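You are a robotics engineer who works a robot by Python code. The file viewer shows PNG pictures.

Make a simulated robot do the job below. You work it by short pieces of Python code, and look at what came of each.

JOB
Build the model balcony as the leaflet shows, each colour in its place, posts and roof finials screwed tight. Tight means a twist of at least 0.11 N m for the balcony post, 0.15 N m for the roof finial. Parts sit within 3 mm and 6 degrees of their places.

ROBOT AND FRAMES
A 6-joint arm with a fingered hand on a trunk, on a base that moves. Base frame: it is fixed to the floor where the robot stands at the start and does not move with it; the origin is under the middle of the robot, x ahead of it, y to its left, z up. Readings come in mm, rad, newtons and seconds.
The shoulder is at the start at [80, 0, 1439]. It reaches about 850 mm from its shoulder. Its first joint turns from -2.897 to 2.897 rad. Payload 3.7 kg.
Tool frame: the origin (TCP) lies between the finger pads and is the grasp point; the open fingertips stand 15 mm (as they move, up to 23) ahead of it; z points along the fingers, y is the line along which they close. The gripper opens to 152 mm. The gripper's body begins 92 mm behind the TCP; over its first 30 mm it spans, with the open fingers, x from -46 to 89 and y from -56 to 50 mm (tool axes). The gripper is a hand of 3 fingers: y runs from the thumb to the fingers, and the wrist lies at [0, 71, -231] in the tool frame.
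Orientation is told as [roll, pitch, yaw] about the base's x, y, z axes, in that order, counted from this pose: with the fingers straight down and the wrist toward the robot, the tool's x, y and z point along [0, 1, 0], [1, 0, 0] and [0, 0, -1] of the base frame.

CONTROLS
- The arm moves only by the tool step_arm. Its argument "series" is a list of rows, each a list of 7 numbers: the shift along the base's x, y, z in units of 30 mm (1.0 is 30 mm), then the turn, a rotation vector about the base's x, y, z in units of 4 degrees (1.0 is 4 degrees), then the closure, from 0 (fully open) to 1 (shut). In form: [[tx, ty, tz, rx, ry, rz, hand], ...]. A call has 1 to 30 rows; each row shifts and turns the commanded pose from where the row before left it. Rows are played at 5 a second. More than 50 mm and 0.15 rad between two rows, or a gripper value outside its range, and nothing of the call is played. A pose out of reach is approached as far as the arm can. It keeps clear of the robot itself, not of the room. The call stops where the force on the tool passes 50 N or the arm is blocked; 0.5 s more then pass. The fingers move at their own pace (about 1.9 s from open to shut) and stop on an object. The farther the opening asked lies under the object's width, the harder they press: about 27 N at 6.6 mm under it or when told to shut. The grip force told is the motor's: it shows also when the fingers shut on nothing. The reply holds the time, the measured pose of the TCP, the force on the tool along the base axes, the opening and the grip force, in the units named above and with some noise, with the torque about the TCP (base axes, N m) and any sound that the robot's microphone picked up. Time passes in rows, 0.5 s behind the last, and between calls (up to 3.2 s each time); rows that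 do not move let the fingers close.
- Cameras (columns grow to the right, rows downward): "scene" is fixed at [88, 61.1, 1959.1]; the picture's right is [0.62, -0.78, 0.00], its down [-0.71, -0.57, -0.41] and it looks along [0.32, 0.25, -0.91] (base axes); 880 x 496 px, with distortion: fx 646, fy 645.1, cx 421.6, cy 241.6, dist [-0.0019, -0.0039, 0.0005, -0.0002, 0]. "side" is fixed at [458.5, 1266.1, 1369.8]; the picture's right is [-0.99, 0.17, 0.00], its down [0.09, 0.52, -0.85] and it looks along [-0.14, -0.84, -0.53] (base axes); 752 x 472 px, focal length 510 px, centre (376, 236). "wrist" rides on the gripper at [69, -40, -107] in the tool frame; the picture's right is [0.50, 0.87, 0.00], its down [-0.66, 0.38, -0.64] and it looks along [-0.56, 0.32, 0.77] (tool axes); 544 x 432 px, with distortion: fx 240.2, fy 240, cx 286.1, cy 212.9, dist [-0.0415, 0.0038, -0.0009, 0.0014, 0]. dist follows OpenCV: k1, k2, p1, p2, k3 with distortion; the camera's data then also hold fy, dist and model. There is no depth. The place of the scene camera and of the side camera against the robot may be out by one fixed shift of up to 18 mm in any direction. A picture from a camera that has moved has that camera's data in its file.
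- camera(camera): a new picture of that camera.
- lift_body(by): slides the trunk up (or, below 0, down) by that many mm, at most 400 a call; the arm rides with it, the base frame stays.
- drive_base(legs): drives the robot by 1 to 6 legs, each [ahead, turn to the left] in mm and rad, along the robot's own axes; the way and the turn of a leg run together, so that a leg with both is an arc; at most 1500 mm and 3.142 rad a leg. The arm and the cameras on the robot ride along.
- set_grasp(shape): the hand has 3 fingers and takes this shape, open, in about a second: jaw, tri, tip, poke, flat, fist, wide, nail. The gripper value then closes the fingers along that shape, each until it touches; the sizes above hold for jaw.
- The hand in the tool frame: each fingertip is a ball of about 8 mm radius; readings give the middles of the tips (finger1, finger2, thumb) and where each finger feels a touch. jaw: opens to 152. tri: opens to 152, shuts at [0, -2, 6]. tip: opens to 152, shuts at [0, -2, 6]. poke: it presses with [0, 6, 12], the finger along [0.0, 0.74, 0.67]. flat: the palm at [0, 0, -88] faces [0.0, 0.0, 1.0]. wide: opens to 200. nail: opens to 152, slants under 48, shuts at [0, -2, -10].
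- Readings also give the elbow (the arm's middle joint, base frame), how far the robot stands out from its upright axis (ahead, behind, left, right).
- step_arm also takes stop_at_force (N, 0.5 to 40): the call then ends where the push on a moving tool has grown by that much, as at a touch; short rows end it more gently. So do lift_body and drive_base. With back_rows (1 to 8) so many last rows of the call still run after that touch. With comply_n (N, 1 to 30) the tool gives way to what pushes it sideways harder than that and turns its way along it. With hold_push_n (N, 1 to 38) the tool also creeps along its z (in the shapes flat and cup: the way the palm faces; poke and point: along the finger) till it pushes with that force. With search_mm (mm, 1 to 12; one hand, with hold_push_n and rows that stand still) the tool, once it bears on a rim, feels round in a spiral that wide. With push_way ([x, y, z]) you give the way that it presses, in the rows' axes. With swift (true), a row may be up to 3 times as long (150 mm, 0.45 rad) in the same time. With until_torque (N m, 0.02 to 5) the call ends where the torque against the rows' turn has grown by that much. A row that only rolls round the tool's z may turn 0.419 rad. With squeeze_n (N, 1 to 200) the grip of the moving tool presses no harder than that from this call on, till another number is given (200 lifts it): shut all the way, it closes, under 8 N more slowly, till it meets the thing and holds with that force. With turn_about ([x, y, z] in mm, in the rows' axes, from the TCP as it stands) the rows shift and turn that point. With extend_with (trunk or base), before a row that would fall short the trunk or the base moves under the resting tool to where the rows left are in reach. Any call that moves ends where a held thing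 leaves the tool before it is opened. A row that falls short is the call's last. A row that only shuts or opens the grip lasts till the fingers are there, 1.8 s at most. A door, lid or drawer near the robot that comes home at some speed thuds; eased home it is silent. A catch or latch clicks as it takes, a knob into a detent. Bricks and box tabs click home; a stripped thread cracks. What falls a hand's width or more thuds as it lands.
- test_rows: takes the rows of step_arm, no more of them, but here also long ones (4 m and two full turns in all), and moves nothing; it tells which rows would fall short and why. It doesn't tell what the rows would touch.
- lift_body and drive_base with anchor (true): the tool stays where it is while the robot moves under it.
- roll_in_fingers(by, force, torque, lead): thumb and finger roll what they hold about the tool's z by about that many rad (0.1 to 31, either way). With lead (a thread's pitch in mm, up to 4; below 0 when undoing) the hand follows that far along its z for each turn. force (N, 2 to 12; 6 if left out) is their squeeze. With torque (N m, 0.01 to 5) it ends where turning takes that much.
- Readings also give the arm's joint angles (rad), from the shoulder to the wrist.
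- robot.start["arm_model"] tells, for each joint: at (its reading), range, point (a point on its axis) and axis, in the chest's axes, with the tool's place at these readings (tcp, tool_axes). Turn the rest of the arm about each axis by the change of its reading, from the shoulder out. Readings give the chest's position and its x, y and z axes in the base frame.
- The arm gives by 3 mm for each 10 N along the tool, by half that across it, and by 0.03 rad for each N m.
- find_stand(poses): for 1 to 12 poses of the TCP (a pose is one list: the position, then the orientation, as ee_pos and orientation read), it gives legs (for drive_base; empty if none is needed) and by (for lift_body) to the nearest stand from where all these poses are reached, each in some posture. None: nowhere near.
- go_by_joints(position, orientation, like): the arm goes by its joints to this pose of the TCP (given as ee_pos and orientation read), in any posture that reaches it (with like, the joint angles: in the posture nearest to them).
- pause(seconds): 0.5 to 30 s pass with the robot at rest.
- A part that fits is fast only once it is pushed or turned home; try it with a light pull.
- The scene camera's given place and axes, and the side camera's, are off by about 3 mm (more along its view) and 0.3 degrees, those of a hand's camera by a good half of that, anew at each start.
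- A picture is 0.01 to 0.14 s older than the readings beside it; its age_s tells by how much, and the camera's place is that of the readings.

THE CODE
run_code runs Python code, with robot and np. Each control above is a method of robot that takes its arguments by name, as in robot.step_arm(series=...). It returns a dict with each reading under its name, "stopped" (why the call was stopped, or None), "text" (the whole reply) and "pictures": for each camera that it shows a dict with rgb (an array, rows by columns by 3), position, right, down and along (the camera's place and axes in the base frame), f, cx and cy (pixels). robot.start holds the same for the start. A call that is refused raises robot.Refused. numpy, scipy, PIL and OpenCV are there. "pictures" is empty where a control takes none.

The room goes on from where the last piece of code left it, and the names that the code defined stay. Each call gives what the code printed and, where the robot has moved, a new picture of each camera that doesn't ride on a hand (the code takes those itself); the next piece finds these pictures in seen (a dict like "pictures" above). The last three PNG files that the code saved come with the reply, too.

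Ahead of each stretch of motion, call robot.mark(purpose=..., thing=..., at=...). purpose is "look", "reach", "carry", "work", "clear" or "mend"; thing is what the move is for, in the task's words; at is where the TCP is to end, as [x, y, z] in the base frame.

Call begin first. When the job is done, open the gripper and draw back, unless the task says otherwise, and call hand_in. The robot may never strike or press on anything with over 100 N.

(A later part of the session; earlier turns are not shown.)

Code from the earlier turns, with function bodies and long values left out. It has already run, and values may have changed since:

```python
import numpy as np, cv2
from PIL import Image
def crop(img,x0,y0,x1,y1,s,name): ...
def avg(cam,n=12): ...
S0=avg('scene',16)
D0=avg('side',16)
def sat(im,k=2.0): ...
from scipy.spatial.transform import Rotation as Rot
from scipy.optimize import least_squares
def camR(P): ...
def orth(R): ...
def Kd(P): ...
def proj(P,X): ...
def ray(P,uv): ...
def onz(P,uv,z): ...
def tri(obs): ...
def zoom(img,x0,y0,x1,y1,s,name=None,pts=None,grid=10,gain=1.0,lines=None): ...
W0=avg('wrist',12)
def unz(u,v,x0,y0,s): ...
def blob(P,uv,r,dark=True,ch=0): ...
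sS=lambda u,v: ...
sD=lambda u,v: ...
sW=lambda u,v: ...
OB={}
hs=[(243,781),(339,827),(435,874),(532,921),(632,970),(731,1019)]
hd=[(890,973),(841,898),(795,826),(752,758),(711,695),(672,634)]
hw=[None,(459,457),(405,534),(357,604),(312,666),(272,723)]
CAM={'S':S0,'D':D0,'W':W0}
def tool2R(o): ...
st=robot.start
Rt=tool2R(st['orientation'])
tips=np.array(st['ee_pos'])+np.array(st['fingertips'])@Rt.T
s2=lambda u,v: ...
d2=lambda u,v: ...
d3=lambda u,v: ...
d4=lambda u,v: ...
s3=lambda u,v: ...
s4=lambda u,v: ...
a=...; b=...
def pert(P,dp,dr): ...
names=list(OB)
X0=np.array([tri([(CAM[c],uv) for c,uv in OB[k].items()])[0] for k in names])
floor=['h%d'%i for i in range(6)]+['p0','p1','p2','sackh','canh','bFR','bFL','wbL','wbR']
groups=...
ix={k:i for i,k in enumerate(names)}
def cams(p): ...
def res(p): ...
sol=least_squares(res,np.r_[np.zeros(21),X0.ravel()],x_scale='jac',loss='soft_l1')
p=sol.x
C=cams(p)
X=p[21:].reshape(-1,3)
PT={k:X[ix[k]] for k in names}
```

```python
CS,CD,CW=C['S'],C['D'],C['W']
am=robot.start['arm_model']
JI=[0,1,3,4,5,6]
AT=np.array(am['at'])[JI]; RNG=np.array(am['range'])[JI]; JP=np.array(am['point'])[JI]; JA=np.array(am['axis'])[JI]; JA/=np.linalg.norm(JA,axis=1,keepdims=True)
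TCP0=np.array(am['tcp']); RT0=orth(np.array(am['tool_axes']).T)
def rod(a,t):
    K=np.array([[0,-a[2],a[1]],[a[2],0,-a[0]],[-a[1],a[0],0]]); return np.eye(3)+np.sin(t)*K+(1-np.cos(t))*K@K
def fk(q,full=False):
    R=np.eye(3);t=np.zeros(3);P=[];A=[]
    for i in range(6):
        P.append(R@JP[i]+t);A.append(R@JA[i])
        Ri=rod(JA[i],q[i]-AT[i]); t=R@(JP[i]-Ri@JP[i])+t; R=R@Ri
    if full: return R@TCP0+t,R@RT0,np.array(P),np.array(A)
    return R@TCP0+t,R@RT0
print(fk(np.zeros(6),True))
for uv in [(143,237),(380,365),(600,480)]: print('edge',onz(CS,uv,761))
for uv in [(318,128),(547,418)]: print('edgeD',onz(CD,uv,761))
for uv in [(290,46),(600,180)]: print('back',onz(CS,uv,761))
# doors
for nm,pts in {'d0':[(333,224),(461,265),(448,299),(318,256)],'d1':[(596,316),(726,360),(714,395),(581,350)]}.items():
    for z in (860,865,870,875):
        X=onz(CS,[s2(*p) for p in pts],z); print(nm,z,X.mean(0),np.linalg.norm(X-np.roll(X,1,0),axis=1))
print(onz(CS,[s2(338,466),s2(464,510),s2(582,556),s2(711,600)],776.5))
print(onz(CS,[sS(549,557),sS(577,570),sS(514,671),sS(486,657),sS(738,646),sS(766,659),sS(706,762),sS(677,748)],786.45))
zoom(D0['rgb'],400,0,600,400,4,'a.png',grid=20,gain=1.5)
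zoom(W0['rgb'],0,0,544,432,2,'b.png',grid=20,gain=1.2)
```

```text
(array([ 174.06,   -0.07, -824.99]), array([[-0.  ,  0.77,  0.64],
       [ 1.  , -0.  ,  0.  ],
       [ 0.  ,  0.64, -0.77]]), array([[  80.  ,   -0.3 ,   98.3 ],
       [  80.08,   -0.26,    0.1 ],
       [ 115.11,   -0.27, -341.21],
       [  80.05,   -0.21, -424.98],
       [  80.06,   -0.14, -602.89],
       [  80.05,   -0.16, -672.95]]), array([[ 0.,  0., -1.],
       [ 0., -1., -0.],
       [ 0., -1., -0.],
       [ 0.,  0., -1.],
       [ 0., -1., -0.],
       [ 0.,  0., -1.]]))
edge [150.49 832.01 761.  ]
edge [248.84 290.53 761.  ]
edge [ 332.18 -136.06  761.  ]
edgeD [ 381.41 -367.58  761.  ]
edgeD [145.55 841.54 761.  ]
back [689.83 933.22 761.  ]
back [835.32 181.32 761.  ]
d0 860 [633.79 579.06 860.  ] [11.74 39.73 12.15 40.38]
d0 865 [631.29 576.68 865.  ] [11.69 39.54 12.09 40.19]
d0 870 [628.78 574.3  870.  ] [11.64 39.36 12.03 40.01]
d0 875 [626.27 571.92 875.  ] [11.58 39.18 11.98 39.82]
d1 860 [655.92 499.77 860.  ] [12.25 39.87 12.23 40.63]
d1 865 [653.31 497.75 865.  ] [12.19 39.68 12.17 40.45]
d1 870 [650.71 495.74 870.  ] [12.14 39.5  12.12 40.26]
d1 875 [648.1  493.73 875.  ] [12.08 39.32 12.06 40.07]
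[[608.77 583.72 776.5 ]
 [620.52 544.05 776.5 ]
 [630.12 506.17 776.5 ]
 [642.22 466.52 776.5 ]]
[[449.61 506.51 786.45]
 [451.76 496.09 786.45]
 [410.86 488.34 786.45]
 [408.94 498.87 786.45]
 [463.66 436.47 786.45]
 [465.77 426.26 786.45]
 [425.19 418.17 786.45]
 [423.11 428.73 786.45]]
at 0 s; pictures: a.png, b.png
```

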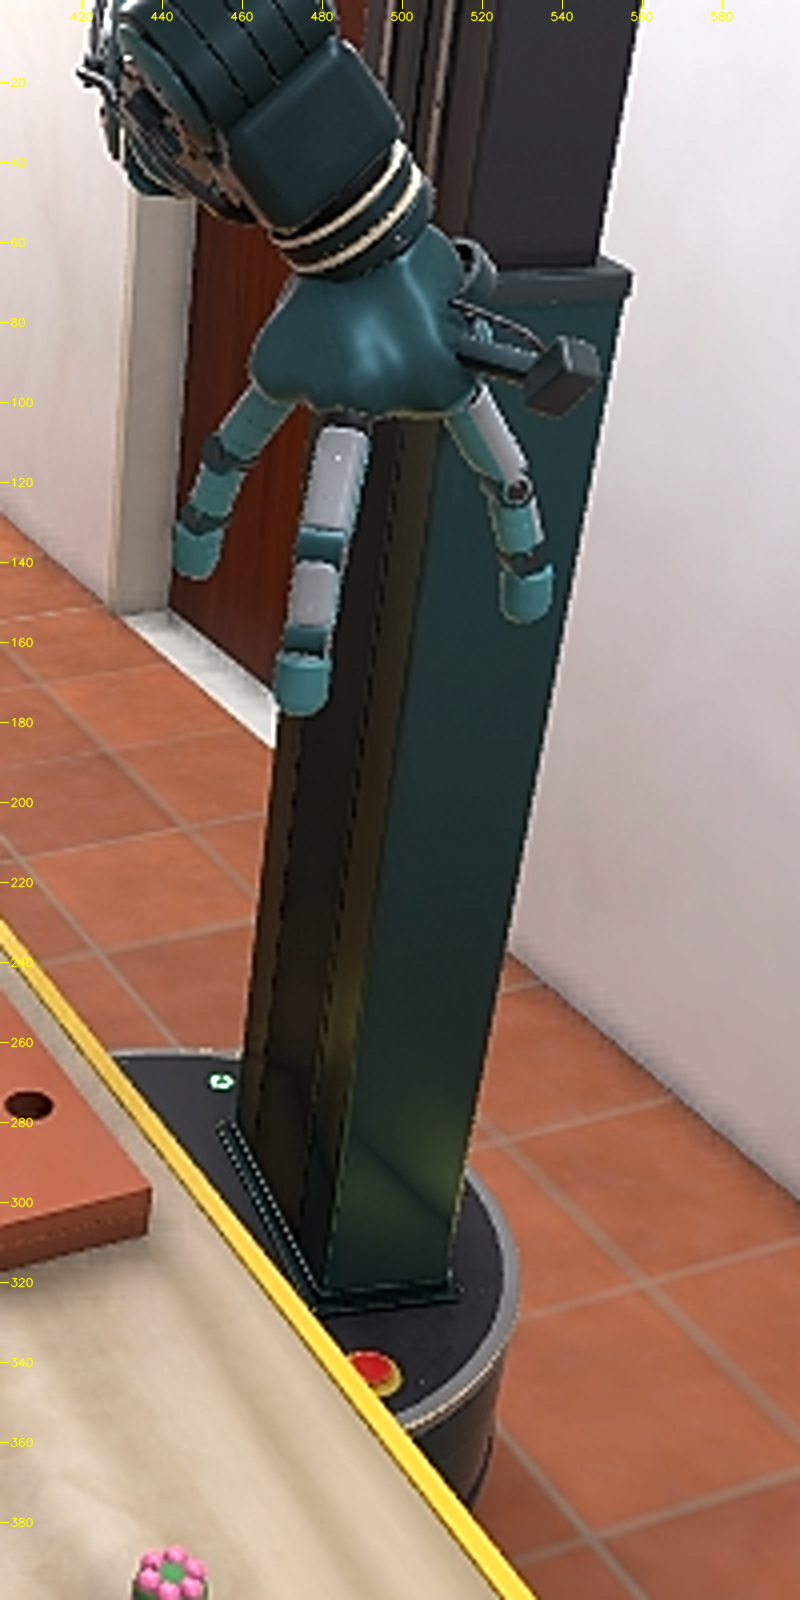

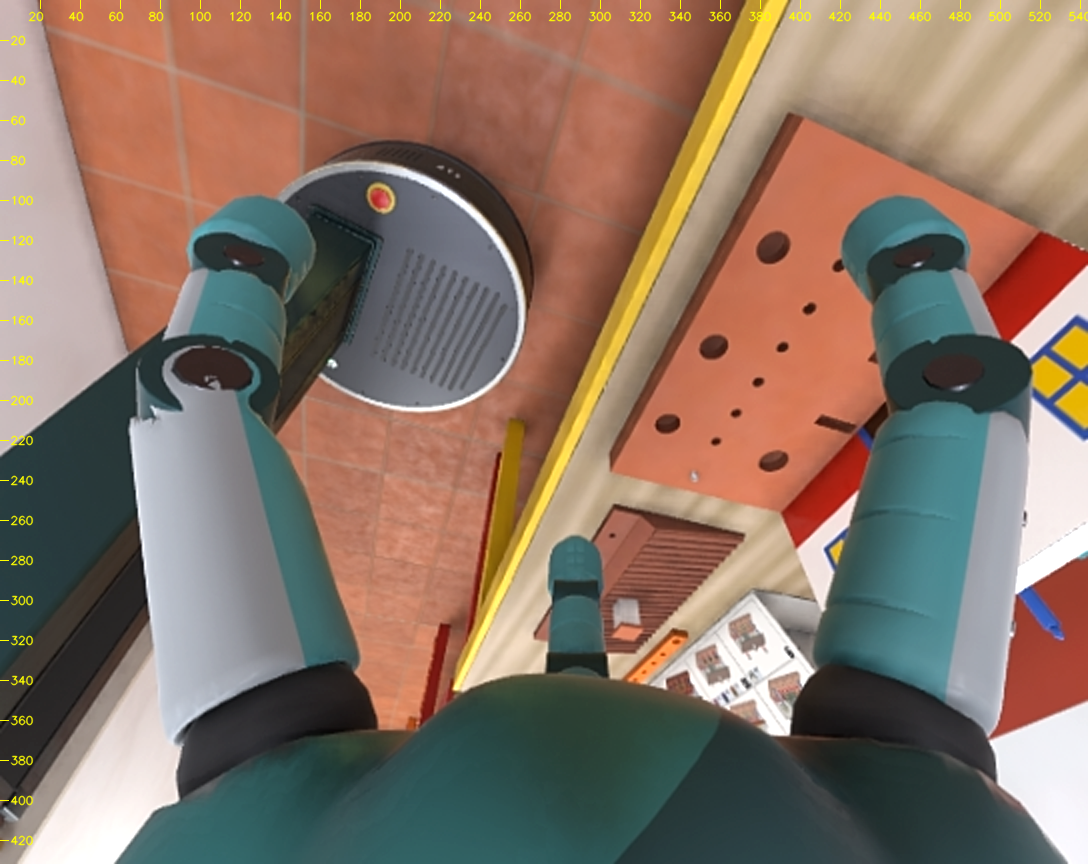

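```python
def onplane(P,uv,p0,n):
    v=np.atleast_2d(ray(P,uv)); n=np.array(n,float); t=((np.array(p0)-P['position'])@n)/(v@n); X=P['position']+v*t[:,None]
    return X if len(X)>1 else X[0]
ee=np.array(st['ee_pos'])
a=lambda u,v:unz(u,v,425,90,7)
for nm,uv in [('base',a(662,45)),('kn1',a(730,229)),('kn2',a(745,355)),('tipL',a(700,410)),('tipR',a(793,400)),('end',a(745,461)),('proxL',a(645,180)),('proxR',a(740,165))]:
    print(nm,(onplane(CD,uv,ee,[0,1,0])-ee)@Rt)
b=lambda u,v:unz(u,v,400,0,4)
for nm,uv in [('palmL',b(250,355)),('palmL2',b(292,278)),('flL',b(275,265)),('flR',b(432,205)),('w1',b(233,140)),('w2',b(345,42)),('w3',b(80,80)),('w4',b(130,180))]:
    print(nm,(onplane(CD,uv,ee,[0,1,0])-ee)@Rt)
for nm,uv in [('cam',b(565,375)),('cam1',b(598,365)),('cam2',b(560,418)),('cam3',b(570,337)),('cam4',b(525,385))]:
    print(nm,(onplane(CD,uv,ee+[0,75,0],[0,1,0])-ee)@Rt)
# column foot
print(tri([(CD,b(318,1300)),(CW,np.array([378,238])/2)]),tri([(CD,b(373,1365)),(CW,np.array([380,197])/2)]),tri([(CD,b(221,1081)),(CW,np.array([331,363])/2)]))
print('door1 top',tri([(CS,s2(655,355)),(CD,d2(283,255))]))
print(tri([(CS,s2(726,360)),(CD,d2(262,246))]),tri([(CS,s2(714,395)),(CD,d2(287,240))]))
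print('postcollar',tri([(CS,s2(168,300)),(CD,d2(405,690))]))
U=np.array([35.69,-175.8,0]);U/=np.linalg.norm(U);V=np.array([-U[1],U[0],0]);O=np.mean([PT['h%d'%i] for i in range(6)],0)
print(O,U,V,np.degrees(np.arctan2(V[1],V[0])))
def tom(X): return (np.array(X)-O)@np.array([U,V,[0,0,1]]).T
def frm(x): return O+np.array(x,float)@np.array([U,V,[0,0,1]])
for k in names: print(k,tom(PT[k]))
print(tom(onz(CS,[sS(549,557),sS(577,570),sS(514,671),sS(486,657),sS(738,646),sS(766,659),sS(706,762),sS(677,748)],786.45)))
print(tom([[150.5,832,761],[332,-136,761],[689.8,933,761],[835,181,761],[0,0,0]]))
```

```text
base [ -0.05 -46.07 -91.48]
kn1 [ -0.07 -70.81 -45.07]
kn2 [ -0.08 -80.3  -12.01]
tipL [ -0.07 -70.73   1.91]
tipR [ -0.1  -95.29   0.94]
end [ -0.09 -85.19  16.69]
proxL [ -0.05 -46.88 -58.73]
proxR [ -0.07 -70.68 -61.07]
palmL [   0.05   53.2  -108.93]
palmL2 [   0.04   38.73 -138.55]
flL [   0.05   46.23 -143.87]
flR [  -0.02  -15.66 -164.19]
w1 [   0.07   67.43 -190.97]
w2 [   0.03   27.05 -224.21]
w3 [   0.13  127.91 -213.86]
w4 [   0.11  106.82 -177.89]
cam [  74.96  -44.72 -117.93]
cam1 [  74.94  -57.28 -121.06]
cam2 [  74.95  -45.68 -101.51]
cam3 [  74.96  -44.11 -132.12]
cam4 [  74.97  -29.35 -114.95]
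(array([-57.7 , 130.27, 271.46]), [array([0.07, 0.02]), array([0.05, 0.06])]) (array([-77.53, 196.37, 262.17]), [array([-0.5 , -0.11]), array([-0.32, -0.39])]) (array([ -79.09, -197.51,  246.85]), [array([-0.45, -0.22]), array([-0.25, -0.37])])
door1 top (array([639.88, 485.78, 894.85]), [array([ 0.54, -0.72]), array([1.01, 0.33])])
(array([651.03, 470.77, 891.02]), [array([ 0.04, -0.06]), array([0.08, 0.03])]) (array([642.09, 466.99, 889.74]), [array([ 0.44, -0.59]), array([0.81, 0.27])])
postcollar (array([599.04, 637.51, 826.33]), [array([-0.08,  0.1 ]), array([-0.17, -0.04])])
[344.42 443.61 786.46] [ 0.2  -0.98  0.  ] [0.98 0.2  0.  ] 11.475926844687129
h0 [-89.71  -0.06  -0.08]
h1 [-53.77   0.06   0.  ]
h2 [-17.98  -0.01   0.04]
h3 [17.92 -0.01  0.11]
h4 [53.87  0.08  0.  ]
h5 [89.68 -0.06 -0.07]
p0 [-84.7  -52.69  -0.03]
p1 [ -0.03 -52.8   -0.06]
p2 [ 84.62 -52.92   0.01]
sackh [-94.52  66.9    0.01]
canh [94.69 66.67 -0.  ]
wtFL [-158.23  119.21  170.6 ]
wtBL [-159.    146.31  170.57]
wtBR [159.81 145.96 170.55]
wtFR [158.91 119.27 170.54]
bFR [158.7  -79.56   0.01]
bFL [-158.91  -79.5     0.  ]
wbL [-158.52  119.65    0.07]
wbR [158.69 119.36  -0.  ]
studL [-133.3     0.09    8.63]
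studR [135.6   -0.69   8.7 ]
wstudL [-118.07  132.19  190.16]
wstudR [120.1  132.32 190.16]
postL [-138.66  287.63  148.49]
postR [ 89.44 304.66 148.51]
sp0 [-140.98  352.16   59.45]
sp1 [-95.86 355.5   59.55]
sp2 [-50.94 358.56  59.58]
sp3 [ -6.88 362.27  59.54]
sp4 [ 37.02 365.57  59.5 ]
sp5 [ 82.13 368.66  59.53]
rkFL [-161.78  260.99   -9.91]
rkFR [116.69 281.68  -9.99]
rkBR [106.96 400.78 -10.04]
fin0 [213.85 358.84  -6.64]
fin1 [255.17 275.24  -6.64]
sack [-285.38  280.49   31.89]
beamL [-295.5   219.22  -16.29]
purple [-289.34   75.1    17.09]
pink [-368.29   20.03   17.09]
can [679.41  57.81  35.24]
orange [598.45  10.95  17.13]
railL [493.   163.31 -15.69]
railR [761.61 158.33 -15.7 ]
roofL [275.28 -29.95 -17.49]
roofR [514.02 -33.64 -17.51]
chim [396.14  35.22  35.74]
roofC1 [233.44 128.31 -23.94]
roofC2 [560.44 122.57 -22.57]
[[-40.71 115.6   -0.01]
 [-30.07 115.64  -0.01]
 [-30.62  74.01  -0.01]
 [-41.32  74.23  -0.01]
 [ 30.73 115.44  -0.01]
 [ 41.15 115.48  -0.01]
 [ 41.    74.1   -0.01]
 [ 30.24  74.17  -0.01]]
[[-419.2  -112.77  -25.46]
 [ 565.55 -127.48  -25.46]
 [-410.89  435.85  -25.46]
 [ 354.97  428.53  -25.46]
 [ 366.22 -425.79 -786.46]]
at 0 s; pictures: none, as the robot has not moved
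```

```python
import time
print([robot.camera(camera='wrist')['pictures']['wrist']['position'] for i in range(4)])
r=robot.camera(camera='wrist'); print(r.keys())
Z=np.array([0,0,1.])
RTZ=np.array([[0,np.cos(np.radians(40)),np.sin(np.radians(40))],[1,0,0],[0,np.sin(np.radians(40)),-np.cos(np.radians(40))]])
WR=RTZ.T@(np.array([80.06,-.14,-602.89])-np.array([174.06,-.07,-824.99])); print(WR)
L1=np.hypot(35.03,341.3);A1=np.arctan2(35.03,341.3);L2=np.hypot(35.05,261.68);A2=-np.arctan2(35.05,261.68)
def Rz(a): c,s=np.cos(a),np.sin(a); return np.array([[c,-s,0],[s,c,0],[0,0,1.]])
def Ry(a): c,s=np.cos(a),np.sin(a); return np.array([[c,0,s],[0,1,0],[-s,0,c]])
def ik(p,R,stand,br=-1):
    # stand=(shoulder xyz, heading); returns q, elbow, wrist, D
    sh,hd=stand; w=p+R@WR; d=Rz(-hd)@(w-sh); rho=np.hypot(d[0],d[1]); D=np.linalg.norm(d)
    q1=-np.arctan2(d[1],d[0]); c=np.clip((D*D-L1*L1-L2*L2)/(2*L1*L2),-1,1); g=np.arccos(c)
    au=np.arctan2(rho,-d[2])-np.arctan2(L2*np.sin(g),L1+L2*np.cos(g)); q2=au-A1; q3=g-A2+A1
    Mx=(Rz(hd-q1)@Ry(-(q2+q3))).T@R@RTZ.T
    b=np.arccos(np.clip(Mx[2,2],-1,1))
    if br<0: a=np.arctan2(Mx[1,2],Mx[0,2]); cc=np.arctan2(Mx[2,1],-Mx[2,0])
    else: b=-b; a=np.arctan2(-Mx[1,2],-Mx[0,2]); cc=np.arctan2(-Mx[2,1],Mx[2,0])
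    el=sh+Rz(hd-q1)@np.array([L1*np.sin(au),0,-L1*np.cos(au)])
    return np.array([q1,q2,q3,-a,-b,-cc]),el,w,D
print(ik(ee,Rt,(np.array([80,0,1438.2]),0)))
print(tom(onz(CD,blob(D0,d2(607,560),4,ch=1),770.2)),tom(onz(CD,[d2(571,541),d2(627,530),d2(805,1168),d2(728,1189)],770.2)))
print('rail',tom(onz(CS,[s4(737,229),s4(1363,524),s4(1346,571),s4(716,272)],770.7)))
print('leaflet',tom(onz(CD,[d2(489,122),d2(66,198)],762)),tom(tri([(CS,unz(48,581,540,120,4)),(CD,d2(489,120))])[0]),tom(tri([(CS,unz(297,65,540,120,4)),(CD,np.array([146,66.]))])[0]))
print('roof',tom(onz(CS,[s4(72,406),s4(731,746)],769)))
```

```text
[array([  95.5,  549.1, 1121. ]), array([  95.5,  549.1, 1121. ]), array([  95.5,  549.1, 1121. ]), array([  95.5,  549.1, 1121. ])]
dict_keys(['stopped', 'text', 'taken', 'pictures'])
[  -0.07   70.75 -230.56]
(array([-1.32,  0.67,  1.24,  0.75, -1.99,  1.6 ]), array([ 140.47,  231.34, 1192.16]), array([ 205.85,  481.46, 1245.76]), np.float64(533.5498154071695))
[-26.26 212.16 -16.26] [[ -10.63  222.32  -16.26]
 [ -11.57  201.83  -16.26]
 [-312.62  208.72  -16.26]
 [-311.77  230.13  -16.26]]
rail [[476.39 175.22 -15.76]
 [779.38 172.16 -15.76]
 [778.11 147.7  -15.76]
 [474.97 150.58 -15.76]]
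leaflet [[337.4  203.98 -24.46]
 [334.91 394.72 -24.46]] [337.63 204.13 -23.32] [339.1  317.7  312.01]
roof [[231.72 -45.58 -17.46]
 [557.47 -50.33 -17.46]]
at 0 s; pictures: none, as the robot has not moved
```

```python
print(tom(onplane(CS,unz(297,65,540,120,4),frm([338,0,0]),U)), tom(onz(CS,unz(879,968,540,120,4),763)))
MR=np.array([U,V,Z]).T   # model->base
def hand_R(yaz,lean=0,laz=-90):
    """yaz: azimuth (deg, model frame: 0=+U, 90=+V) of tool y; hand leans by lean deg toward azimuth laz"""
    y=np.array([np.cos(np.radians(yaz)),np.sin(np.radians(yaz)),0]); z=-Z; R=np.array([np.cross(y,z),y,z]).T
    l=np.array([np.cos(np.radians(laz)),np.sin(np.radians(laz)),0])
    return MR@rod(np.cross(Z,l),np.radians(lean))@R
# obstacles in model frame: ('b',centre,half,yaw) / ('c',(u,v),r,z0,z1)
RKA=np.radians(4.27)
ENV={'table':('b',(200,155,-46),(630,280,20),-0.015),'roomwall':('b',(200,532,300),(1500,100,900),-0.01),
 'floor':('b',(0,33.4,-13),(159,113,13),0),'wall':('b',(0,132.7,85.3),(159,13.5,85.3),0),
 'wsL':('c',(-119.2,132.3),3,170,190),'wsR':('c',(119.2,132.3),3,170,190),
 'rack':('b',(-27.2,331,-18),(140,60,8),RKA),
 'postL':('c',(-138.7,287.6),7,-10,149),'postR':('c',(89.4,304.7),7,-10,149),
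 'door0':('b',(-64.3,293.2,47),(20,5,57),RKA),'door1':('b',(15,299.1,47),(20,5,57),RKA),
 'sack':('c',(-285.4,280.5),16,-26,32),'can':('c',(679.4,57.8),14,-26,35),
 'pink':('c',(-368.3,20),13,-26,17),'purple':('c',(-289.3,75.1),13,-26,17),'orange':('c',(598.5,11),13,-26,17),
 'fin0':('c',(213.9,358.8),14,-26,8),'fin1':('c',(255.2,275.2),14,-26,8),
 'roof':('b',(396,39,-14),(163,87,12),-0.015),'chim':('c',(396,35),18,-10,36),
 'beam':('b',(-161.5,215.7,-21),(150,10.5,5),-0.026),'rail':('b',(627.3,160.8,-21),(151,12,5),-0.0185)}
for i in range(6): ENV['sp%d'%i]=('c',tuple(tom(PT['sp%d'%i])[:2]),6.5,-10,60)
for i in range(8): ENV['leaf%d'%i]=('b',(570,204+i*25+120,-26+17+i*34),(235,120,17),-0.015)
def sdf(ob,P):
    if ob[0]=='b':
        d=np.abs((P-np.array(ob[1]))@Rz(ob[3]))-np.array(ob[2])
    else:
        d=np.c_[np.hypot(P[:,0]-ob[1][0],P[:,1]-ob[1][1])-ob[2],np.abs(P[:,2]-(ob[3]+ob[4])/2)-(ob[4]-ob[3])/2]
    return np.linalg.norm(np.maximum(d,0),axis=1)+np.minimum(d.max(1),0)
def hand_sph(op):
    S=[];T=[]; r=op/2+8
    for az in (30,150,270):
        c,s=np.cos(np.radians(az)),np.sin(np.radians(az)); f=(r-8)/76
        pts=np.array([[r,6],[r+6-10*f,-12],[34+37*f+0*r,-44],[44,-92]])
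        for a,b,n,rr in ((0,1,3,9.5),(1,2,4,10),(2,3,5,11.5)):
            for t in np.arange(n)/n:
                q=pts[a]*(1-t)+pts[b]*t; S.append([q[0]*c,q[0]*s,q[1],rr]);T.append('fing')
        S.append([38*c,38*s,-107,19]);T.append('palm')
    for az in range(0,360,30):
        S.append([30*np.cos(np.radians(az)),30*np.sin(np.radians(az)),-108,17]);T.append('palm')
    S+=[[0,5,-130,42],[12,0,-150,0],[0,15,-160,40],[0,40,-192,48],[0,71,-231,66]];T+=['palm','palm','wr','wr','wr']
    S+=[[76,-44,-117,20],[55,-32,-120,12]];T+=['cam','cam']
    return np.array(S),T
def clearance(p,R,stand,op=30,skip=(),env=None,br=-1):
    env=env or ENV
    q,el,w,D=ik(p,R,stand,br); S,T=hand_sph(op); P=p+S[:,:3]@R.T; rad=list(S[:,3]); T=list(T)
    fa=[el+(w-el)*t for t in np.linspace(0,.85,7)]; ua=[stand[0]+(el-stand[0])*t for t in np.linspace(.3,1,5)]
    P=tom(np.vstack([P,fa,ua])); rad=np.array(rad+[58]*7+[68]*5); T+=['fore']*7+['upper']*5
    out=[]
    for k,ob in env.items():
        if k in skip: continue
        d=sdf(ob,P)-rad; i=d.argmin(); out.append((round(d[i],1),k,T[i]))
    out.sort(); return q,D,out
def qmargin(q): return np.min(np.minimum(q-RNG[:,0],RNG[:,1]-q))
POS={'d0p':((-64,293,92),(-86,25,4)),'d1p':((15,299,92),(-86,25,184)),'d0s':((-35.7,91,102),(180,25,-90)),'d1s':((35.7,91,102),(0,25,-90)),
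 'sackp':((-285,280,8),(-70,20,-90)),'sacks':((-94.5,66.8,22),(-90,20,-90)),'canp':((679,58,8),(-150,20,-150)),'cans':((94.6,66.8,22),(-90,20,-90)),
 'pLp':((-138.7,287.6,125),(-60,0,0)),'pLs':((-134.4,0,146),(-60,0,0)),'pRs':((134.4,0,146),(-90,0,0)),
 'sp0':((-141,352,52),(-70,13,-70)),'sp5':((82,368.7,52),(-90,13,-90)),'h0':((-89.7,0,62),(0,13,0)),'h5':((89.7,0,62),(180,13,180)),
 'railp':((627,161,-12),(-90,0,0)),'rails':((0,0,72),(-90,0,0)),'beamp':((-200,216,-12),(-90,0,0)),'roofp':((396,35,20),(180,0,0)),'roofs':((0,65,216),(0,0,0)),
 'f0p':((214,359,-2),(-90,0,0)),'fLs':((-119,132,205),(-60,0,0)),'fRs':((119,132,205),(-90,0,0)),'pinkp':((-368,20,4),(-30,18,-30)),'orp':((598,11,4),(-150,18,-150))}
for sh in [(150,-200,1260),(170,-170,1280),(150,-150,1300)]:
    stand=(frm([sh[0],sh[1],sh[2]-O[2]]),np.radians(11.5)); print(sh)
    for k,(p_,o_) in POS.items():
        q,D,out=clearance(frm(p_),hand_R(*o_),stand)
        print('  %6s'%k,q,int(D),[o for o in out if o[2]!='fing'][:2])
```

```text
at64(-10.9), 'postL', 'palm'), (np.float64(15.8), 'wall', 'fore')]
     sp5 [-0.15  0.51  1.45 -0.14 -1.05 -2.98] 500 [(np.float64(-14.1), 'wsR', 'fore'), (np.float64(-11.0), 'postR', 'palm')]
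      h0 [-0.54 -0.08  2.34  0.76 -1.64  2.42] 308 [(np.float64(25.8), 'wall', 'cam'), (np.float64(34.8), 'wsL', 'cam')]
      h5 [-0.74  0.03  2.22 -1.35 -2.49 -1.89] 337 [(np.float64(67.3), 'wall', 'palm'), (np.float64(93.3), 'wsR', 'palm')]
   railp [ 1.02  1.04  0.24  0.71 -1.    1.8 ] 613 [(np.float64(35.2), 'leaf2', 'cam'), (np.float64(52.0), 'leaf3', 'cam')]
   rails [-0.86 -0.11  2.52 -0.53 -1.87 -2.59] 261 [(np.float64(57.4), 'wall', 'cam'), (np.float64(75.3), 'wsR', 'cam')]
   beamp [-0.79  0.62  1.09 -0.51 -1.22 -2.29] 553 [(np.float64(-8.6), 'wall', 'fore'), (np.float64(-4.4), 'wsL', 'fore')]
   roofp [ 0.64  0.06  2.1  -0.54 -1.67 -2.41] 368 [(np.float64(88.7), 'floor', 'upper'), (np.float64(135.0), 'wall', 'fore')]
   roofs [-0.29  0.52  2.46  1.11 -2.38  2.91] 277 [(np.float64(73.0), 'wsR', 'upper'), (np.float64(126.1), 'floor', 'upper')]
     f0p [ 0.13  0.63  1.12  0.1  -1.05  2.99] 549 [(np.float64(3.5), 'wall', 'fore'), (np.float64(8.1), 'roomwall', 'cam')]
     fLs [-0.71  0.59  2.13 -0.14 -2.03 -3.06] 359 [(np.float64(130.6), 'wsR', 'upper'), (np.float64(142.3), 'floor', 'upper')]
     fRs [-0.12  0.46  2.51 -0.1  -2.27 -3.12] 265 [(np.float64(115.8), 'floor', 'upper'), (np.float64(141.8), 'table', 'upper')]
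   pinkp [-1.21  0.39  1.42 -0.19 -0.82 -2.93] 505 [(np.float64(114.8), 'floor', 'upper'), (np.float64(127.1), 'wall', 'wr')]
     orp [ 1.16  0.19  1.73  0.12 -0.91  3.  ] 449 [(np.float64(117.4), 'floor', 'upper'), (np.float64(215.7), 'leaf2', 'palm')]
(170, -170, 1280)
     d0p [-0.32  0.44  1.66  0.16 -1.31 -2.71] 462 [(np.float64(13.8), 'wsR', 'fore'), (np.float64(17.6), 'wall', 'fore')]
     d1p [-0.56  0.56  1.44 -0.63 -1.49 -2.93] 501 [(np.float64(29.9), 'wall', 'fore'), (np.float64(59.6), 'postL', 'palm')]
     d0s [-1.04  0.2   2.09 -1.15 -2.42 -1.23] 369 [(np.float64(167.6), 'roof', 'upper'), (np.float64(287.0), 'chim', 'upper')]
     d1s [-0.37 -0.21  2.55  0.51 -1.68  2.01] 253 [(np.float64(100.9), 'wsL', 'cam'), (np.float64(157.9), 'roof', 'upper')]
   sackp [-0.95  0.89  0.41 -1.05 -0.68 -1.95] 604 [(np.float64(21.1), 'wall', 'fore'), (np.float64(36.7), 'wsL', 'fore')]
   sacks [-1.24 -0.03  1.98 -0.96 -1.49 -2.06] 395 [(np.float64(57.1), 'wsL', 'palm'), (np.float64(130.7), 'wsR', 'cam')]
    canp [ 1.19  0.35  1.41  0.18 -0.73  2.94] 506 [(np.float64(121.6), 'chim', 'fore'), (np.float64(172.4), 'floor', 'upper')]
    cans [-0.69 -0.53  2.36 -0.7  -1.03 -2.34] 303 [(np.float64(57.1), 'wsR', 'palm'), (np.float64(191.7), 'wsL', 'palm')]
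     pLp [-0.6   0.67  1.45 -0.05 -1.43 -3.07] 500 [(np.float64(51.2), 'roomwall', 'cam'), (np.float64(52.2), 'wall', 'upper')]
     pLs [-1.19  0.26  2.32 -0.44 -1.96 -2.78] 312 [(np.float64(74.5), 'wsL', 'cam'), (np.float64(110.6), 'floor', 'upper')]
     pRs [-0.34 -0.2   2.92 -0.25 -2.04 -2.99] 157 [(np.float64(125.9), 'table', 'upper'), (np.float64(128.2), 'floor', 'upper')]
     sp0 [-0.58  0.62  1.18 -0.24 -0.9  -2.85] 542 [(np.float64(-10.9), 'postL', 'palm'), (np.float64(18.2), 'wall', 'fore')]
     sp5 [-0.21  0.42  1.53 -0.19 -1.04 -2.92] 486 [(np.float64(-15.4), 'wsR', 'fore'), (np.float64(-11.0), 'postR', 'palm')]
      h0 [-0.68 -0.15  2.32  0.67 -1.5   2.45] 312 [(np.float64(25.8), 'wall', 'cam'), (np.float64(34.8), 'wsL', 'cam')]
      h5 [-0.87 -0.02  2.19 -1.29 -2.57 -1.71] 344 [(np.float64(67.3), 'wall', 'palm'), (np.float64(93.3), 'wsR', 'palm')]
   railp [ 1.05  0.8   0.66  0.65 -1.16  1.91] 593 [(np.float64(35.2), 'leaf2', 'cam'), (np.float64(52.0), 'leaf3', 'cam')]
   rails [-1.04 -0.16  2.47 -0.62 -1.86 -2.42] 274 [(np.float64(57.4), 'wall', 'cam'), (np.float64(75.3), 'wsR', 'cam')]
   beamp [-0.86  0.6   1.05 -0.55 -1.21 -2.2 ] 558 [(np.float64(-6.8), 'wall', 'fore'), (np.float64(-6.3), 'wsL', 'fore')]
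   roofp [ 0.65 -0.06  2.16 -0.54 -1.62 -2.38] 353 [(np.float64(103.7), 'floor', 'upper'), (np.float64(136.0), 'wall', 'fore')]
   roofs [-0.4   0.42  2.53  0.99 -2.35  2.89] 259 [(np.float64(74.6), 'wsR', 'upper'), (np.float64(128.2), 'floor', 'upper')]
     f0p [ 0.1   0.51  1.26  0.07 -1.07  3.03] 531 [(np.float64(4.3), 'wall', 'fore'), (np.float64(8.1), 'roomwall', 'cam')]
     fLs [-0.81  0.53  2.15 -0.2  -2.   -3.  ] 354 [(np.float64(120.1), 'wsR', 'upper'), (np.float64(148.5), 'floor', 'upper')]
     fRs [-0.22  0.36  2.59 -0.18 -2.25 -3.09] 243 [(np.float64(117.7), 'floor', 'upper'), (np.float64(142.3), 'roof', 'upper')]
   pinkp [-1.29  0.42  1.3  -0.3  -0.75 -2.79] 524 [(np.float64(127.1), 'wall', 'wr'), (np.float64(132.8), 'floor', 'upper')]
     orp [ 1.22  0.1   1.78  0.19 -0.88  2.92] 438 [(np.float64(118.4), 'floor', 'upper'), (np.float64(208.4), 'wall', 'upper')]
(150, -150, 1300)
     d0p [-0.29  0.35  1.73  0.19 -1.29 -2.74] 448 [(np.float64(19.2), 'wsR', 'fore'), (np.float64(21.3), 'wall', 'fore')]
     d1p [-0.55  0.46  1.54 -0.63 -1.48 -2.94] 484 [(np.float64(30.4), 'wall', 'fore'), (np.float64(59.6), 'postL', 'palm')]
     d0s [-1.06  0.09  2.14 -1.11 -2.41 -1.15] 356 [(np.float64(170.2), 'roof', 'upper'), (np.float64(283.6), 'chim', 'upper')]
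     d1s [-0.29 -0.34  2.56  0.55 -1.6   1.9 ] 252 [(np.float64(100.9), 'wsL', 'cam'), (np.float64(194.5), 'roof', 'upper')]
   sackp [-0.96  0.71  0.7  -0.94 -0.75 -2.09] 590 [(np.float64(13.4), 'wall', 'fore'), (np.float64(28.4), 'wsL', 'fore')]
   sacks [-1.29 -0.12  1.99 -0.99 -1.49 -1.97] 392 [(np.float64(57.1), 'wsL', 'palm'), (np.float64(130.7), 'wsR', 'cam')]
    canp [ 1.25  0.39  1.28  0.29 -0.65  2.81] 528 [(np.float64(129.3), 'chim', 'fore'), (np.float64(188.0), 'floor', 'upper')]
    cans [-0.66 -0.63  2.32 -0.74 -0.9  -2.26] 312 [(np.float64(57.1), 'wsR', 'palm'), (np.float64(191.7), 'wsL', 'palm')]
     pLp [-0.59  0.57  1.56 -0.04 -1.44 -3.08] 480 [(np.float64(50.3), 'wall', 'upper'), (np.float64(51.2), 'roomwall', 'cam')]
     pLs [-1.23  0.15  2.38 -0.46 -1.93 -2.74] 297 [(np.float64(74.5), 'wsL', 'cam'), (np.float64(118.2), 'floor', 'upper')]
     pRs [-0.19 -0.4   2.91 -0.13 -1.82 -3.02] 159 [(np.float64(244.0), 'wsL', 'palm'), (np.float64(288.9), 'leaf3', 'cam')]
     sp0 [-0.57  0.52  1.29 -0.23 -0.9  -2.87] 526 [(np.float64(-10.9), 'postL', 'palm'), (np.float64(17.3), 'wall', 'fore')]
     sp5 [-0.17  0.34  1.59 -0.16 -1.01 -2.95] 476 [(np.float64(-11.0), 'postR', 'palm'), (np.float64(-10.0), 'wsR', 'fore')]
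      h0 [-0.67 -0.26  2.34  0.68 -1.43  2.38] 309 [(np.float64(25.8), 'wall', 'cam'), (np.float64(34.8), 'wsL', 'cam')]
      h5 [-0.88 -0.13  2.22 -1.17 -2.56 -1.56] 338 [(np.float64(67.3), 'wall', 'palm'), (np.float64(93.3), 'wsR', 'palm')]
   railp [ 1.1   0.96  0.24  0.76 -0.99  1.68] 610 [(np.float64(35.2), 'leaf2', 'cam'), (np.float64(52.0), 'leaf3', 'cam')]
   rails [-1.08 -0.28  2.49 -0.62 -1.78 -2.32] 270 [(np.float64(57.4), 'wall', 'cam'), (np.float64(75.3), 'wsR', 'cam')]
   beamp [-0.87  0.5   1.16 -0.55 -1.22 -2.19] 544 [(np.float64(-7.1), 'wall', 'fore'), (np.float64(-6.9), 'wsL', 'fore')]
   roofp [ 0.76 -0.09  2.1  -0.49 -1.5  -2.42] 366 [(np.float64(115.5), 'floor', 'upper'), (np.float64(130.4), 'wall', 'fore')]
   roofs [-0.35  0.31  2.61  1.   -2.34  2.85] 238 [(np.float64(83.8), 'wsR', 'upper'), (np.float64(131.1), 'floor', 'upper')]
     f0p [ 0.15  0.45  1.29  0.11 -1.04  2.98] 526 [(np.float64(4.0), 'wall', 'fore'), (np.float64(8.1), 'roomwall', 'cam')]
     fLs [-0.81  0.43  2.25 -0.2  -1.99 -3.  ] 330 [(np.float64(120.1), 'wsR', 'upper'), (np.float64(149.2), 'floor', 'upper')]
     fRs [-0.15  0.24  2.65 -0.12 -2.2  -3.1 ] 227 [(np.float64(122.4), 'floor', 'upper'), (np.float64(148.3), 'roof', 'upper')]
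   pinkp [-1.32  0.34  1.36 -0.35 -0.73 -2.73] 515 [(np.float64(127.1), 'wall', 'wr'), (np.float64(138.2), 'floor', 'upper')]
     orp [ 1.3   0.13  1.66  0.29 -0.81  2.8 ] 461 [(np.float64(129.3), 'floor', 'upper'), (np.float64(189.0), 'wall', 'upper')]
at 0 s; pictures: none, as the robot has not moved
```

```python
def ikv(Pw,R,sh,hd=0.):
    # vectorised; Pw wrist positions (N,3), R (N,3,3); base frame
    d=(Pw-sh)@Rz(hd); rho=np.hypot(d[:,0],d[:,1]); D=np.linalg.norm(d,axis=1)
    q1=-np.arctan2(d[:,1],d[:,0]); g=np.arccos(np.clip((D*D-L1*L1-L2*L2)/(2*L1*L2),-1,1))
    au=np.arctan2(rho,-d[:,2])-np.arctan2(L2*np.sin(g),L1+L2*np.cos(g)); q2=au-A1; q3=g-A2+A1
    az=hd-q1; t=q2+q3; ca,sa,ct,s_=np.cos(az),np.sin(az),np.cos(t),np.sin(t)
    B=np.stack([np.stack([ca*ct,-sa,-ca*s_],1),np.stack([sa*ct,ca,-sa*s_],1),np.stack([s_,0*ct,ct],1)],1)
    Mx=np.einsum('nji,njk->nik',B,R@RTZ.T)
    b=np.arccos(np.clip(Mx[:,2,2],-1,1)); a=np.arctan2(Mx[:,1,2],Mx[:,0,2]); cc=np.arctan2(Mx[:,2,1],-Mx[:,2,0])
    el=sh+L1*np.c_[np.sin(au)*ca,np.sin(au)*sa,-np.cos(au)]
    return np.c_[q1,q2,q3,-a,-b,-cc],el,D
def envsub(drop=(),add={}):
    e={k:v for k,v in ENV.items() if not any(k.startswith(d) for d in drop)}; e.update(add); return e
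A_doors={'D0':('b',(-35.7,94.8,57),(5,20,57),0),'D1':('b',(35.7,94.8,57),(5,20,57),0)}
A_sc={'Sack':('c',(-94.5,66.8),16,0,46),'Can':('c',(94.6,66.8),14,0,50)}
A_posts={'PL':('c',(-134.4,0),6.5,0,170),'PR':('c',(134.4,0),6.5,0,170),'PLc':('c',(-134.4,0),10.5,0,60),'PRc':('c',(134.4,0),10.5,0,60)}
HU=[-89.7,-53.8,-17.9,17.9,53.8,89.7]
A_sp={'S%d'%i:('c',(HU[i],0),6.5,0,70) for i in range(6)}
A_rail={'Rail':('b',(0,0,65),(151,12,5),0)}; A_beam={'Beam':('b',(0,0,165),(151,11,5),0)}
A_roof={'Roof':('b',(0,60,181),(163,87,11),0),'Chim':('c',(0,65),18,180,232)}
YS=np.arange(-180,180,15); 
GR=[(0,0)]+[(th,be) for th in (8,13,18,24) for be in range(-180,180,30)]   # lean, lean azimuth relative to tool y
def cand(pm,op,env,grs=GR,ys=YS,minc=6):
    idx=[(g,y) for g in range(len(grs)) for y in ys]
    R=np.array([hand_R(y,grs[g][0],y+grs[g][1]) for g,y in idx]); p=frm(pm)
    S,T=hand_sph(op); P=tom(p+np.einsum('sk,njk->nsj',S[:,:3],R).reshape(-1,3))
    cl=np.min([sdf(ob,P) for ob in env.values()],0).reshape(len(idx),-1)-S[:,3]
    mc=np.where(S[:,2]>-15,1,minc); ok=(cl>=mc).all(1)
    return dict(idx=np.array(idx)[ok],R=R[ok],w=p+R[ok]@WR,cl=cl[ok][:,S[:,2]<-15].min(1) if ok.any() else [],env={k:v for k,v in env.items() if k in('wall','wsL','wsR','PL','PR','Roof','Chim','table','floor','Beam')})
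def feas(c,sh,hd=0.):
    q,el,D=ikv(c['w'],c['R'],sh,hd)
    ok=(D<592)&(q[:,2]<2.45)&(np.abs(q[:,3])<2.7)&(q[:,4]>-1.92)&(q[:,4]<-.35)&(np.abs(q[:,5])<2.88)&(q[:,1]>-.45)&(np.hypot(*(c['w']-sh)[:,:2].T)>130)
    for t in (0,.25,.5,.75):
        P=tom(el+(c['w']-el)*t); ok&=np.min([sdf(ob,P) for ob in c['env'].values()],0)>62
    return ok,q
t0=time.time()
e2=envsub(['door']+['sack','can'],{**A_doors,**A_sc}); e3=envsub(['door','sack','can','post'],{**A_doors,**A_sc,**A_posts})
wo=lambda e,*ks:{k:v for k,v in e.items() if k not in ks}
CN={}
for i in range(6):
    pm=tom(PT['sp%d'%i]); pm[2]=50; CN['sp%d'%i]=cand(pm,20,wo(e3,'sp%d'%i))
    CN['h%d'%i]=cand((HU[i],0,60),17,wo({**e3,**A_sp},'S%d'%i))
CN['pLp']=cand((-138.7,287.6,128),24,wo(e2,'postL'),GR[:1]);CN['pRp']=cand((89.4,304.7,128),24,wo(e2,'postR'),GR[:1])
CN['pLs']=cand((-134.4,0,149),24,e2,GR[:1]);CN['pRs']=cand((134.4,0,149),24,e2,GR[:1])
print(time.time()-t0,{k:len(v['idx']) for k,v in CN.items()})
for z in (1440,1380,1320):
    print('z',z)
    for v in (-100,-140,-180,-220,-260):
        row=[]
        for u in range(-200,351,50):
            sh=frm([u,v,z-O[2]]); n={k:feas(c,sh,np.radians(11.5))[0].sum() for k,c in CN.items()}
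            row.append('%d/%d/%d'%(min(n['sp%d'%i] for i in range(6)),min(n['h%d'%i] for i in range(6)),min(n[k] for k in('pLp','pRp','pLs','pRs'))))
        print(v,' '.join('%10s'%r for r in row))
```

```text
7.929485082626343 {'sp0': 397, 'h0': 41, 'sp1': 265, 'h1': 107, 'sp2': 240, 'h2': 136, 'sp3': 210, 'h3': 137, 'sp4': 185, 'h4': 106, 'sp5': 217, 'h5': 41, 'pLp': 24, 'pRp': 19, 'pLs': 24, 'pRs': 24}
z 1440
-100    25/15/0     85/5/0    124/2/0    142/2/0    141/1/2    138/0/0    124/1/0     58/3/0     2/11/0     0/16/1     0/18/0     0/19/0
-140     0/15/1     8/11/0     43/5/0     72/5/1     75/6/5     72/2/1     34/2/0      0/7/0     0/11/1     0/16/2     0/17/0     0/19/0
-180     0/15/4     0/12/4     0/12/4     3/12/6    14/15/8     2/11/6      0/7/4      0/7/4     0/12/1     0/17/0     0/17/0     0/19/0
-220     0/18/0     0/17/3     0/17/5     0/18/8     0/19/8     0/17/6     0/14/5     0/11/0     0/14/0     0/17/0     0/17/0     0/20/0
-260     0/21/0     0/19/0     0/17/0     0/21/1     0/27/2     0/20/2     0/16/0     0/14/0     0/16/0     0/18/0     0/21/0     0/17/0
z 1380
-100    132/9/0    155/2/0    157/1/0    160/0/0    153/0/0    159/0/0    162/0/0    155/0/0     93/7/0    22/14/0     0/16/0     0/16/0
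-140     55/8/0    102/5/0    136/3/0    149/4/0    147/2/0    144/1/0    134/0/0     81/0/0     24/7/0     0/13/0     0/15/0     0/16/0
-180     4/12/0     29/8/0     65/6/0     82/7/0     76/7/2     78/1/0     60/0/0     11/1/0      0/9/0     0/14/1     0/14/0     0/16/0
-220     0/13/3     0/11/2      6/9/2    19/11/4    32/15/6     25/7/4      1/1/2      0/4/2      0/8/1     0/12/0     0/14/0     0/16/0
-260     0/16/0     0/12/0     0/11/4     0/14/6     0/21/6     0/12/6      0/4/3      0/5/0      0/9/0     0/12/0     0/13/0     0/16/0
z 1320
-100     77/6/0     58/1/0     53/0/0     81/0/0     90/0/0     93/0/0     83/0/0     73/0/0     77/4/0     94/5/0     25/9/0     0/10/0
-140    127/7/0    124/4/0    132/2/0    127/1/0    121/0/0    130/0/0    124/0/0    111/1/0     94/6/0    33/11/0     0/12/0     0/12/0
-180     55/6/0     97/8/0    127/5/0    133/3/0    127/2/0    126/0/0    120/0/0     84/2/0     28/5/0     0/10/0     0/12/0     0/12/0
-220      4/9/0     27/6/0     58/7/0     67/5/0     65/9/0     69/1/0     50/1/0     18/1/0      0/5/0      0/9/0     0/10/0     0/12/0
-260     0/14/0      0/7/0      7/8/0     18/8/0    26/14/1     21/5/0      2/2/0      0/1/0      0/7/0      0/8/0      0/9/0     0/11/0
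at 0 s; pictures: none, as the robot has not moved
```

```python
def show(k,p_,R,stand,op,env):
    q,D,out=clearance(frm(p_),R,stand,op,env=env)
    print('  %10s'%k,q,int(D),[(float(a),b,c) for a,b,c in out[:3]])
for sh,hd in [((0,-190,1440),45),((20,-180,1410),45)]:
    stand=(frm([sh[0],sh[1],sh[2]-O[2]]),np.radians(11.5+hd)); print(sh)
    for d,u,v in (('door0',-64,293),('door1',15,299)):
        for y in (-86,94):
            for la in (4,184):
                show('%s y%d l%d'%(d,y,la),(u+4*np.cos(np.radians(la)),v,92),hand_R(y,22,la),stand,26,wo(ENV,d))
    for u in (-35.7,35.7):
        for y in (0,180):
            show('slot %d y%d'%(u,y),(u,90.5,102),hand_R(y,22,-90),stand,22,ENV)
```

```text
(0, -190, 1440)
  door0 y-86 l4 [ 0.86  0.38  1.16  0.5  -0.9   2.96] 544 [(11.0, 'door1', 'fing'), (33.8, 'postR', 'cam'), (38.5, 'sp2', 'fing')]
  door0 y-86 l184 [ 0.43  0.43  1.07 -0.59 -0.95 -2.79] 555 [(4.3, 'postL', 'fing'), (35.0, 'door1', 'fing'), (39.1, 'sp2', 'fing')]
  door0 y94 l4 [ 0.82  0.91  0.24  0.23 -1.9  -0.26] 659 [(-2.1, 'roomwall', 'wr'), (10.0, 'door1', 'fing'), (42.1, 'sp2', 'fing')]
  door0 y94 l184 [ 0.5   0.92  0.24 -0.15 -1.92  0.36] 667 [(5.1, 'postL', 'fing'), (11.8, 'roomwall', 'wr'), (34.9, 'door1', 'fing')]
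  door1 y-86 l4 [ 1.04  0.45  1.04  0.62 -0.96  2.74] 559 [(5.3, 'postR', 'fing'), (35.2, 'door0', 'fing'), (39.6, 'sp3', 'fing')]
  door1 y-86 l184 [ 0.62  0.38  1.16 -0.47 -0.89 -3.01] 544 [(10.4, 'door0', 'fing'), (38.1, 'sp3', 'fing'), (43.1, 'sp4', 'fing')]
  door1 y94 l4 [ 0.96  0.92  0.24  0.13 -1.93 -0.39] 671 [(-8.9, 'roomwall', 'wr'), (3.9, 'postR', 'fing'), (35.2, 'door0', 'fing')]
  door1 y94 l184 [ 0.64  0.91  0.24 -0.25 -1.89  0.23] 658 [(5.0, 'roomwall', 'wr'), (11.0, 'door0', 'fing'), (34.2, 'postL', 'cam')]
  slot -35 y0 [ 0.96 -0.3   2.    0.76 -1.49  1.27] 391 [(1.7, 'wall', 'fing'), (42.8, 'wsL', 'cam'), (80.8, 'floor', 'fing')]
  slot -35 y180 [ 0.28 -0.23  1.94 -0.79 -1.73 -1.05] 403 [(1.7, 'wall', 'fing'), (55.6, 'wsL', 'fing'), (80.8, 'floor', 'fing')]
  slot 35 y0 [ 1.29 -0.23  1.94  0.79 -1.73  1.05] 403 [(1.7, 'wall', 'fing'), (55.6, 'wsR', 'fing'), (80.8, 'floor', 'fing')]
  slot 35 y180 [ 0.61 -0.3   2.   -0.76 -1.5  -1.27] 391 [(1.7, 'wall', 'fing'), (63.3, 'wsR', 'fing'), (80.8, 'floor', 'fing')]
(20, -180, 1410)
  door0 y-86 l4 [ 0.81  0.33  1.35  0.42 -1.01  3.08] 517 [(11.0, 'door1', 'fing'), (33.8, 'postR', 'cam'), (38.5, 'sp2', 'fing')]
  door0 y-86 l184 [ 0.38  0.41  1.23 -0.58 -1.08 -2.82] 535 [(4.3, 'postL', 'fing'), (35.0, 'door1', 'fing'), (39.1, 'sp2', 'fing')]
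  door0 y94 l4 [ 0.79  0.94  0.24  0.26 -1.92 -0.22] 634 [(-2.1, 'roomwall', 'wr'), (10.0, 'door1', 'fing'), (42.1, 'sp2', 'fing')]
  door0 y94 l184 [ 0.46  0.96  0.24 -0.13 -1.96  0.39] 649 [(5.1, 'postL', 'fing'), (11.8, 'roomwall', 'wr'), (34.9, 'door1', 'fing')]
  door1 y-86 l4 [ 1.    0.38  1.26  0.55 -1.07  2.88] 529 [(5.3, 'postR', 'fing'), (35.2, 'door0', 'fing'), (39.6, 'sp3', 'fing')]
  door1 y-86 l184 [ 0.57  0.35  1.33 -0.46 -1.03 -3.02] 520 [(10.4, 'door0', 'fing'), (38.1, 'sp3', 'fing'), (43.1, 'sp4', 'fing')]
  door1 y94 l4 [ 0.93  0.95  0.24  0.16 -1.95 -0.35] 645 [(-8.9, 'roomwall', 'wr'), (3.9, 'postR', 'fing'), (35.2, 'door0', 'fing')]
  door1 y94 l184 [ 0.6   0.95  0.24 -0.23 -1.93  0.26] 637 [(5.0, 'roomwall', 'wr'), (11.0, 'door0', 'fing'), (34.2, 'postL', 'cam')]
  slot -35 y0 [ 0.87 -0.33  2.14  0.73 -1.51  1.41] 358 [(1.7, 'wall', 'fing'), (42.8, 'wsL', 'cam'), (80.8, 'floor', 'fing')]
  slot -35 y180 [ 0.18 -0.21  2.04 -0.81 -1.88 -1.07] 380 [(1.7, 'wall', 'fing'), (55.6, 'wsL', 'fing'), (80.8, 'floor', 'fing')]
  slot 35 y0 [ 1.22 -0.27  2.09  0.8  -1.76  1.17] 368 [(1.7, 'wall', 'fing'), (55.6, 'wsR', 'fing'), (80.8, 'floor', 'fing')]
  slot 35 y180 [ 0.5  -0.31  2.12 -0.78 -1.65 -1.27] 362 [(1.7, 'wall', 'fing'), (63.3, 'wsR', 'fing'), (80.8, 'floor', 'fing')]
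at 0 s; pictures: none, as the robot has not moved
```

```python
def mk(pm,R,env):
    p=frm(pm); return dict(R=R[None],w=(p+R@WR)[None],env={k:v for k,v in env.items() if k in('wall','wsL','wsR','table','floor')})
T={'d0':mk((-60,293,92),hand_R(-86,24,4),ENV),'d1':mk((19,299,92),hand_R(-86,24,4),ENV),'sL':mk((-35.7,90.5,102),hand_R(180,24,-90),ENV),'sR':mk((35.7,90.5,102),hand_R(180,24,-90),ENV)}
eC=envsub(['door','can'],A_doors)
CN['canp']=cand((679.4,57.8,8),40,eC); CN['cans']=cand((94.6,66.8,22),34,eC)
print(len(CN['canp']['idx']),len(CN['cans']['idx']))
for z in (1440,1400,1360):
  print(z)
  for v in (-100,-130,-160,-190):
    row=[]
    for u in (120,160,200,240,280):
        sh=frm([u,v,z-O[2]]); s=''
        for k,c in T.items():
            ok,q=feas(c,sh,np.radians(11.5)); s+='Y' if ok[0] else '-'
        a=feas(CN['canp'],sh,.2)[0]; b=feas(CN['cans'],sh,.2)[0]
        s+=' %d'%len(set(CN['canp']['idx'][a,0])&set(CN['cans']['idx'][b,0]))
        row.append(s)
    print(v,row)
for sh in [(200,-130,1420),(240,-130,1400),(200,-160,1400)]:
    stand=(frm([sh[0],sh[1],sh[2]-O[2]]),np.radians(11.5)); print(sh)
    show('d0',(-60,293,92),hand_R(-86,24,4),stand,24,wo(ENV,'door0'));show('d1',(19,299,92),hand_R(-86,24,4),stand,24,wo(ENV,'door1'))
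    show('sL',(-35.7,90.5,102),hand_R(180,24,-90),stand,22,ENV);show('sR',(35.7,90.5,102),hand_R(180,24,-90),stand,22,ENV)
```

```text
1176 118
1440
-100 ['---- 0', 'Y--- 0', 'Y--- 9', 'YY-- 23', 'YY-- 26']
-130 ['---- 0', 'Y--- 0', 'Y--- 2', 'YY-- 21', 'YY-- 27']
-160 ['---Y 0', 'Y--- 0', 'Y--- 0', 'YY-- 17', 'YY-- 26']
-190 ['---Y 0', '---- 0', 'Y--- 0', 'Y--- 9', '-Y-- 23']
1400
-100 ['Y--- 0', 'Y--- 4', 'YY-- 21', 'YY-- 25', 'YY-- 25']
-130 ['---- 0', 'Y--- 3', 'Y--- 20', 'YY-- 25', 'YY-- 25']
-160 ['---- 0', 'Y--- 0', 'Y--- 17', 'YY-- 24', 'YY-- 26']
-190 ['---- 0', 'Y--- 0', 'Y--- 13', 'YY-- 23', 'YY-- 26']
1360
-100 ['Y--- 0', 'Y--- 6', 'YY-- 18', 'YY-- 22', 'YY-- 22']
-130 ['Y--- 0', 'Y--- 10', 'YY-- 21', 'YY-- 22', 'YY-- 22']
-160 ['Y--- 0', 'Y--- 12', 'YY-- 22', 'YY-- 21', 'YY-- 22']
-190 ['---- 0', 'Y--- 8', 'Y--- 19', 'YY-- 21', 'YY-- 23']
(200, -130, 1420)
          d0 [-0.42  0.29  1.37  0.09 -0.86 -2.66] 514 [(10.1, 'door1', 'fing'), (30.6, 'postR', 'cam'), (39.4, 'sp2', 'fing')]
          d1 [-0.22  0.22  1.46  0.27 -0.93 -2.91] 499 [(4.4, 'postR', 'fing'), (36.0, 'door0', 'fing'), (40.4, 'sp3', 'fing')]
          sL [-1.18  0.1   1.66 -0.73 -2.21 -0.55] 461 [(1.7, 'wall', 'fing'), (56.5, 'wsL', 'fing'), (80.3, 'floor', 'fing')]
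          sR [-1.08 -0.09  1.88 -0.77 -2.16 -0.66] 417 [(1.7, 'wall', 'fing'), (64.8, 'wsR', 'fing'), (80.3, 'floor', 'fing')]
(240, -130, 1400)
          d0 [-0.51  0.34  1.36  0.01 -0.9  -2.55] 515 [(10.1, 'door1', 'fing'), (30.6, 'postR', 'cam'), (39.4, 'sp2', 'fing')]
          d1 [-0.32  0.26  1.48  0.17 -0.96 -2.77] 494 [(4.4, 'postR', 'fing'), (36.0, 'door0', 'fing'), (40.4, 'sp3', 'fing')]
          sL [-1.22  0.21  1.59 -0.73 -2.27 -0.55] 476 [(1.7, 'wall', 'fing'), (56.5, 'wsL', 'fing'), (80.3, 'floor', 'fing')]
          sR [-1.14  0.02  1.83 -0.79 -2.25 -0.67] 426 [(1.7, 'wall', 'fing'), (64.8, 'wsR', 'fing'), (80.3, 'floor', 'fing')]
(200, -160, 1400)
          d0 [-0.39  0.37  1.31  0.12 -0.89 -2.7 ] 523 [(10.1, 'door1', 'fing'), (30.6, 'postR', 'cam'), (39.4, 'sp2', 'fing')]
          d1 [-0.21  0.32  1.4   0.27 -0.96 -2.92] 509 [(4.4, 'postR', 'fing'), (36.0, 'door0', 'fing'), (40.4, 'sp3', 'fing')]
          sL [-1.1   0.14  1.69 -0.79 -2.21 -0.68] 457 [(1.7, 'wall', 'fing'), (56.5, 'wsL', 'fing'), (80.3, 'floor', 'fing')]
          sR [-0.98 -0.04  1.9  -0.83 -2.15 -0.8 ] 412 [(1.7, 'wall', 'fing'), (64.8, 'wsR', 'fing'), (80.3, 'floor', 'fing')]
at 0 s; pictures: none, as the robot has not moved
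```

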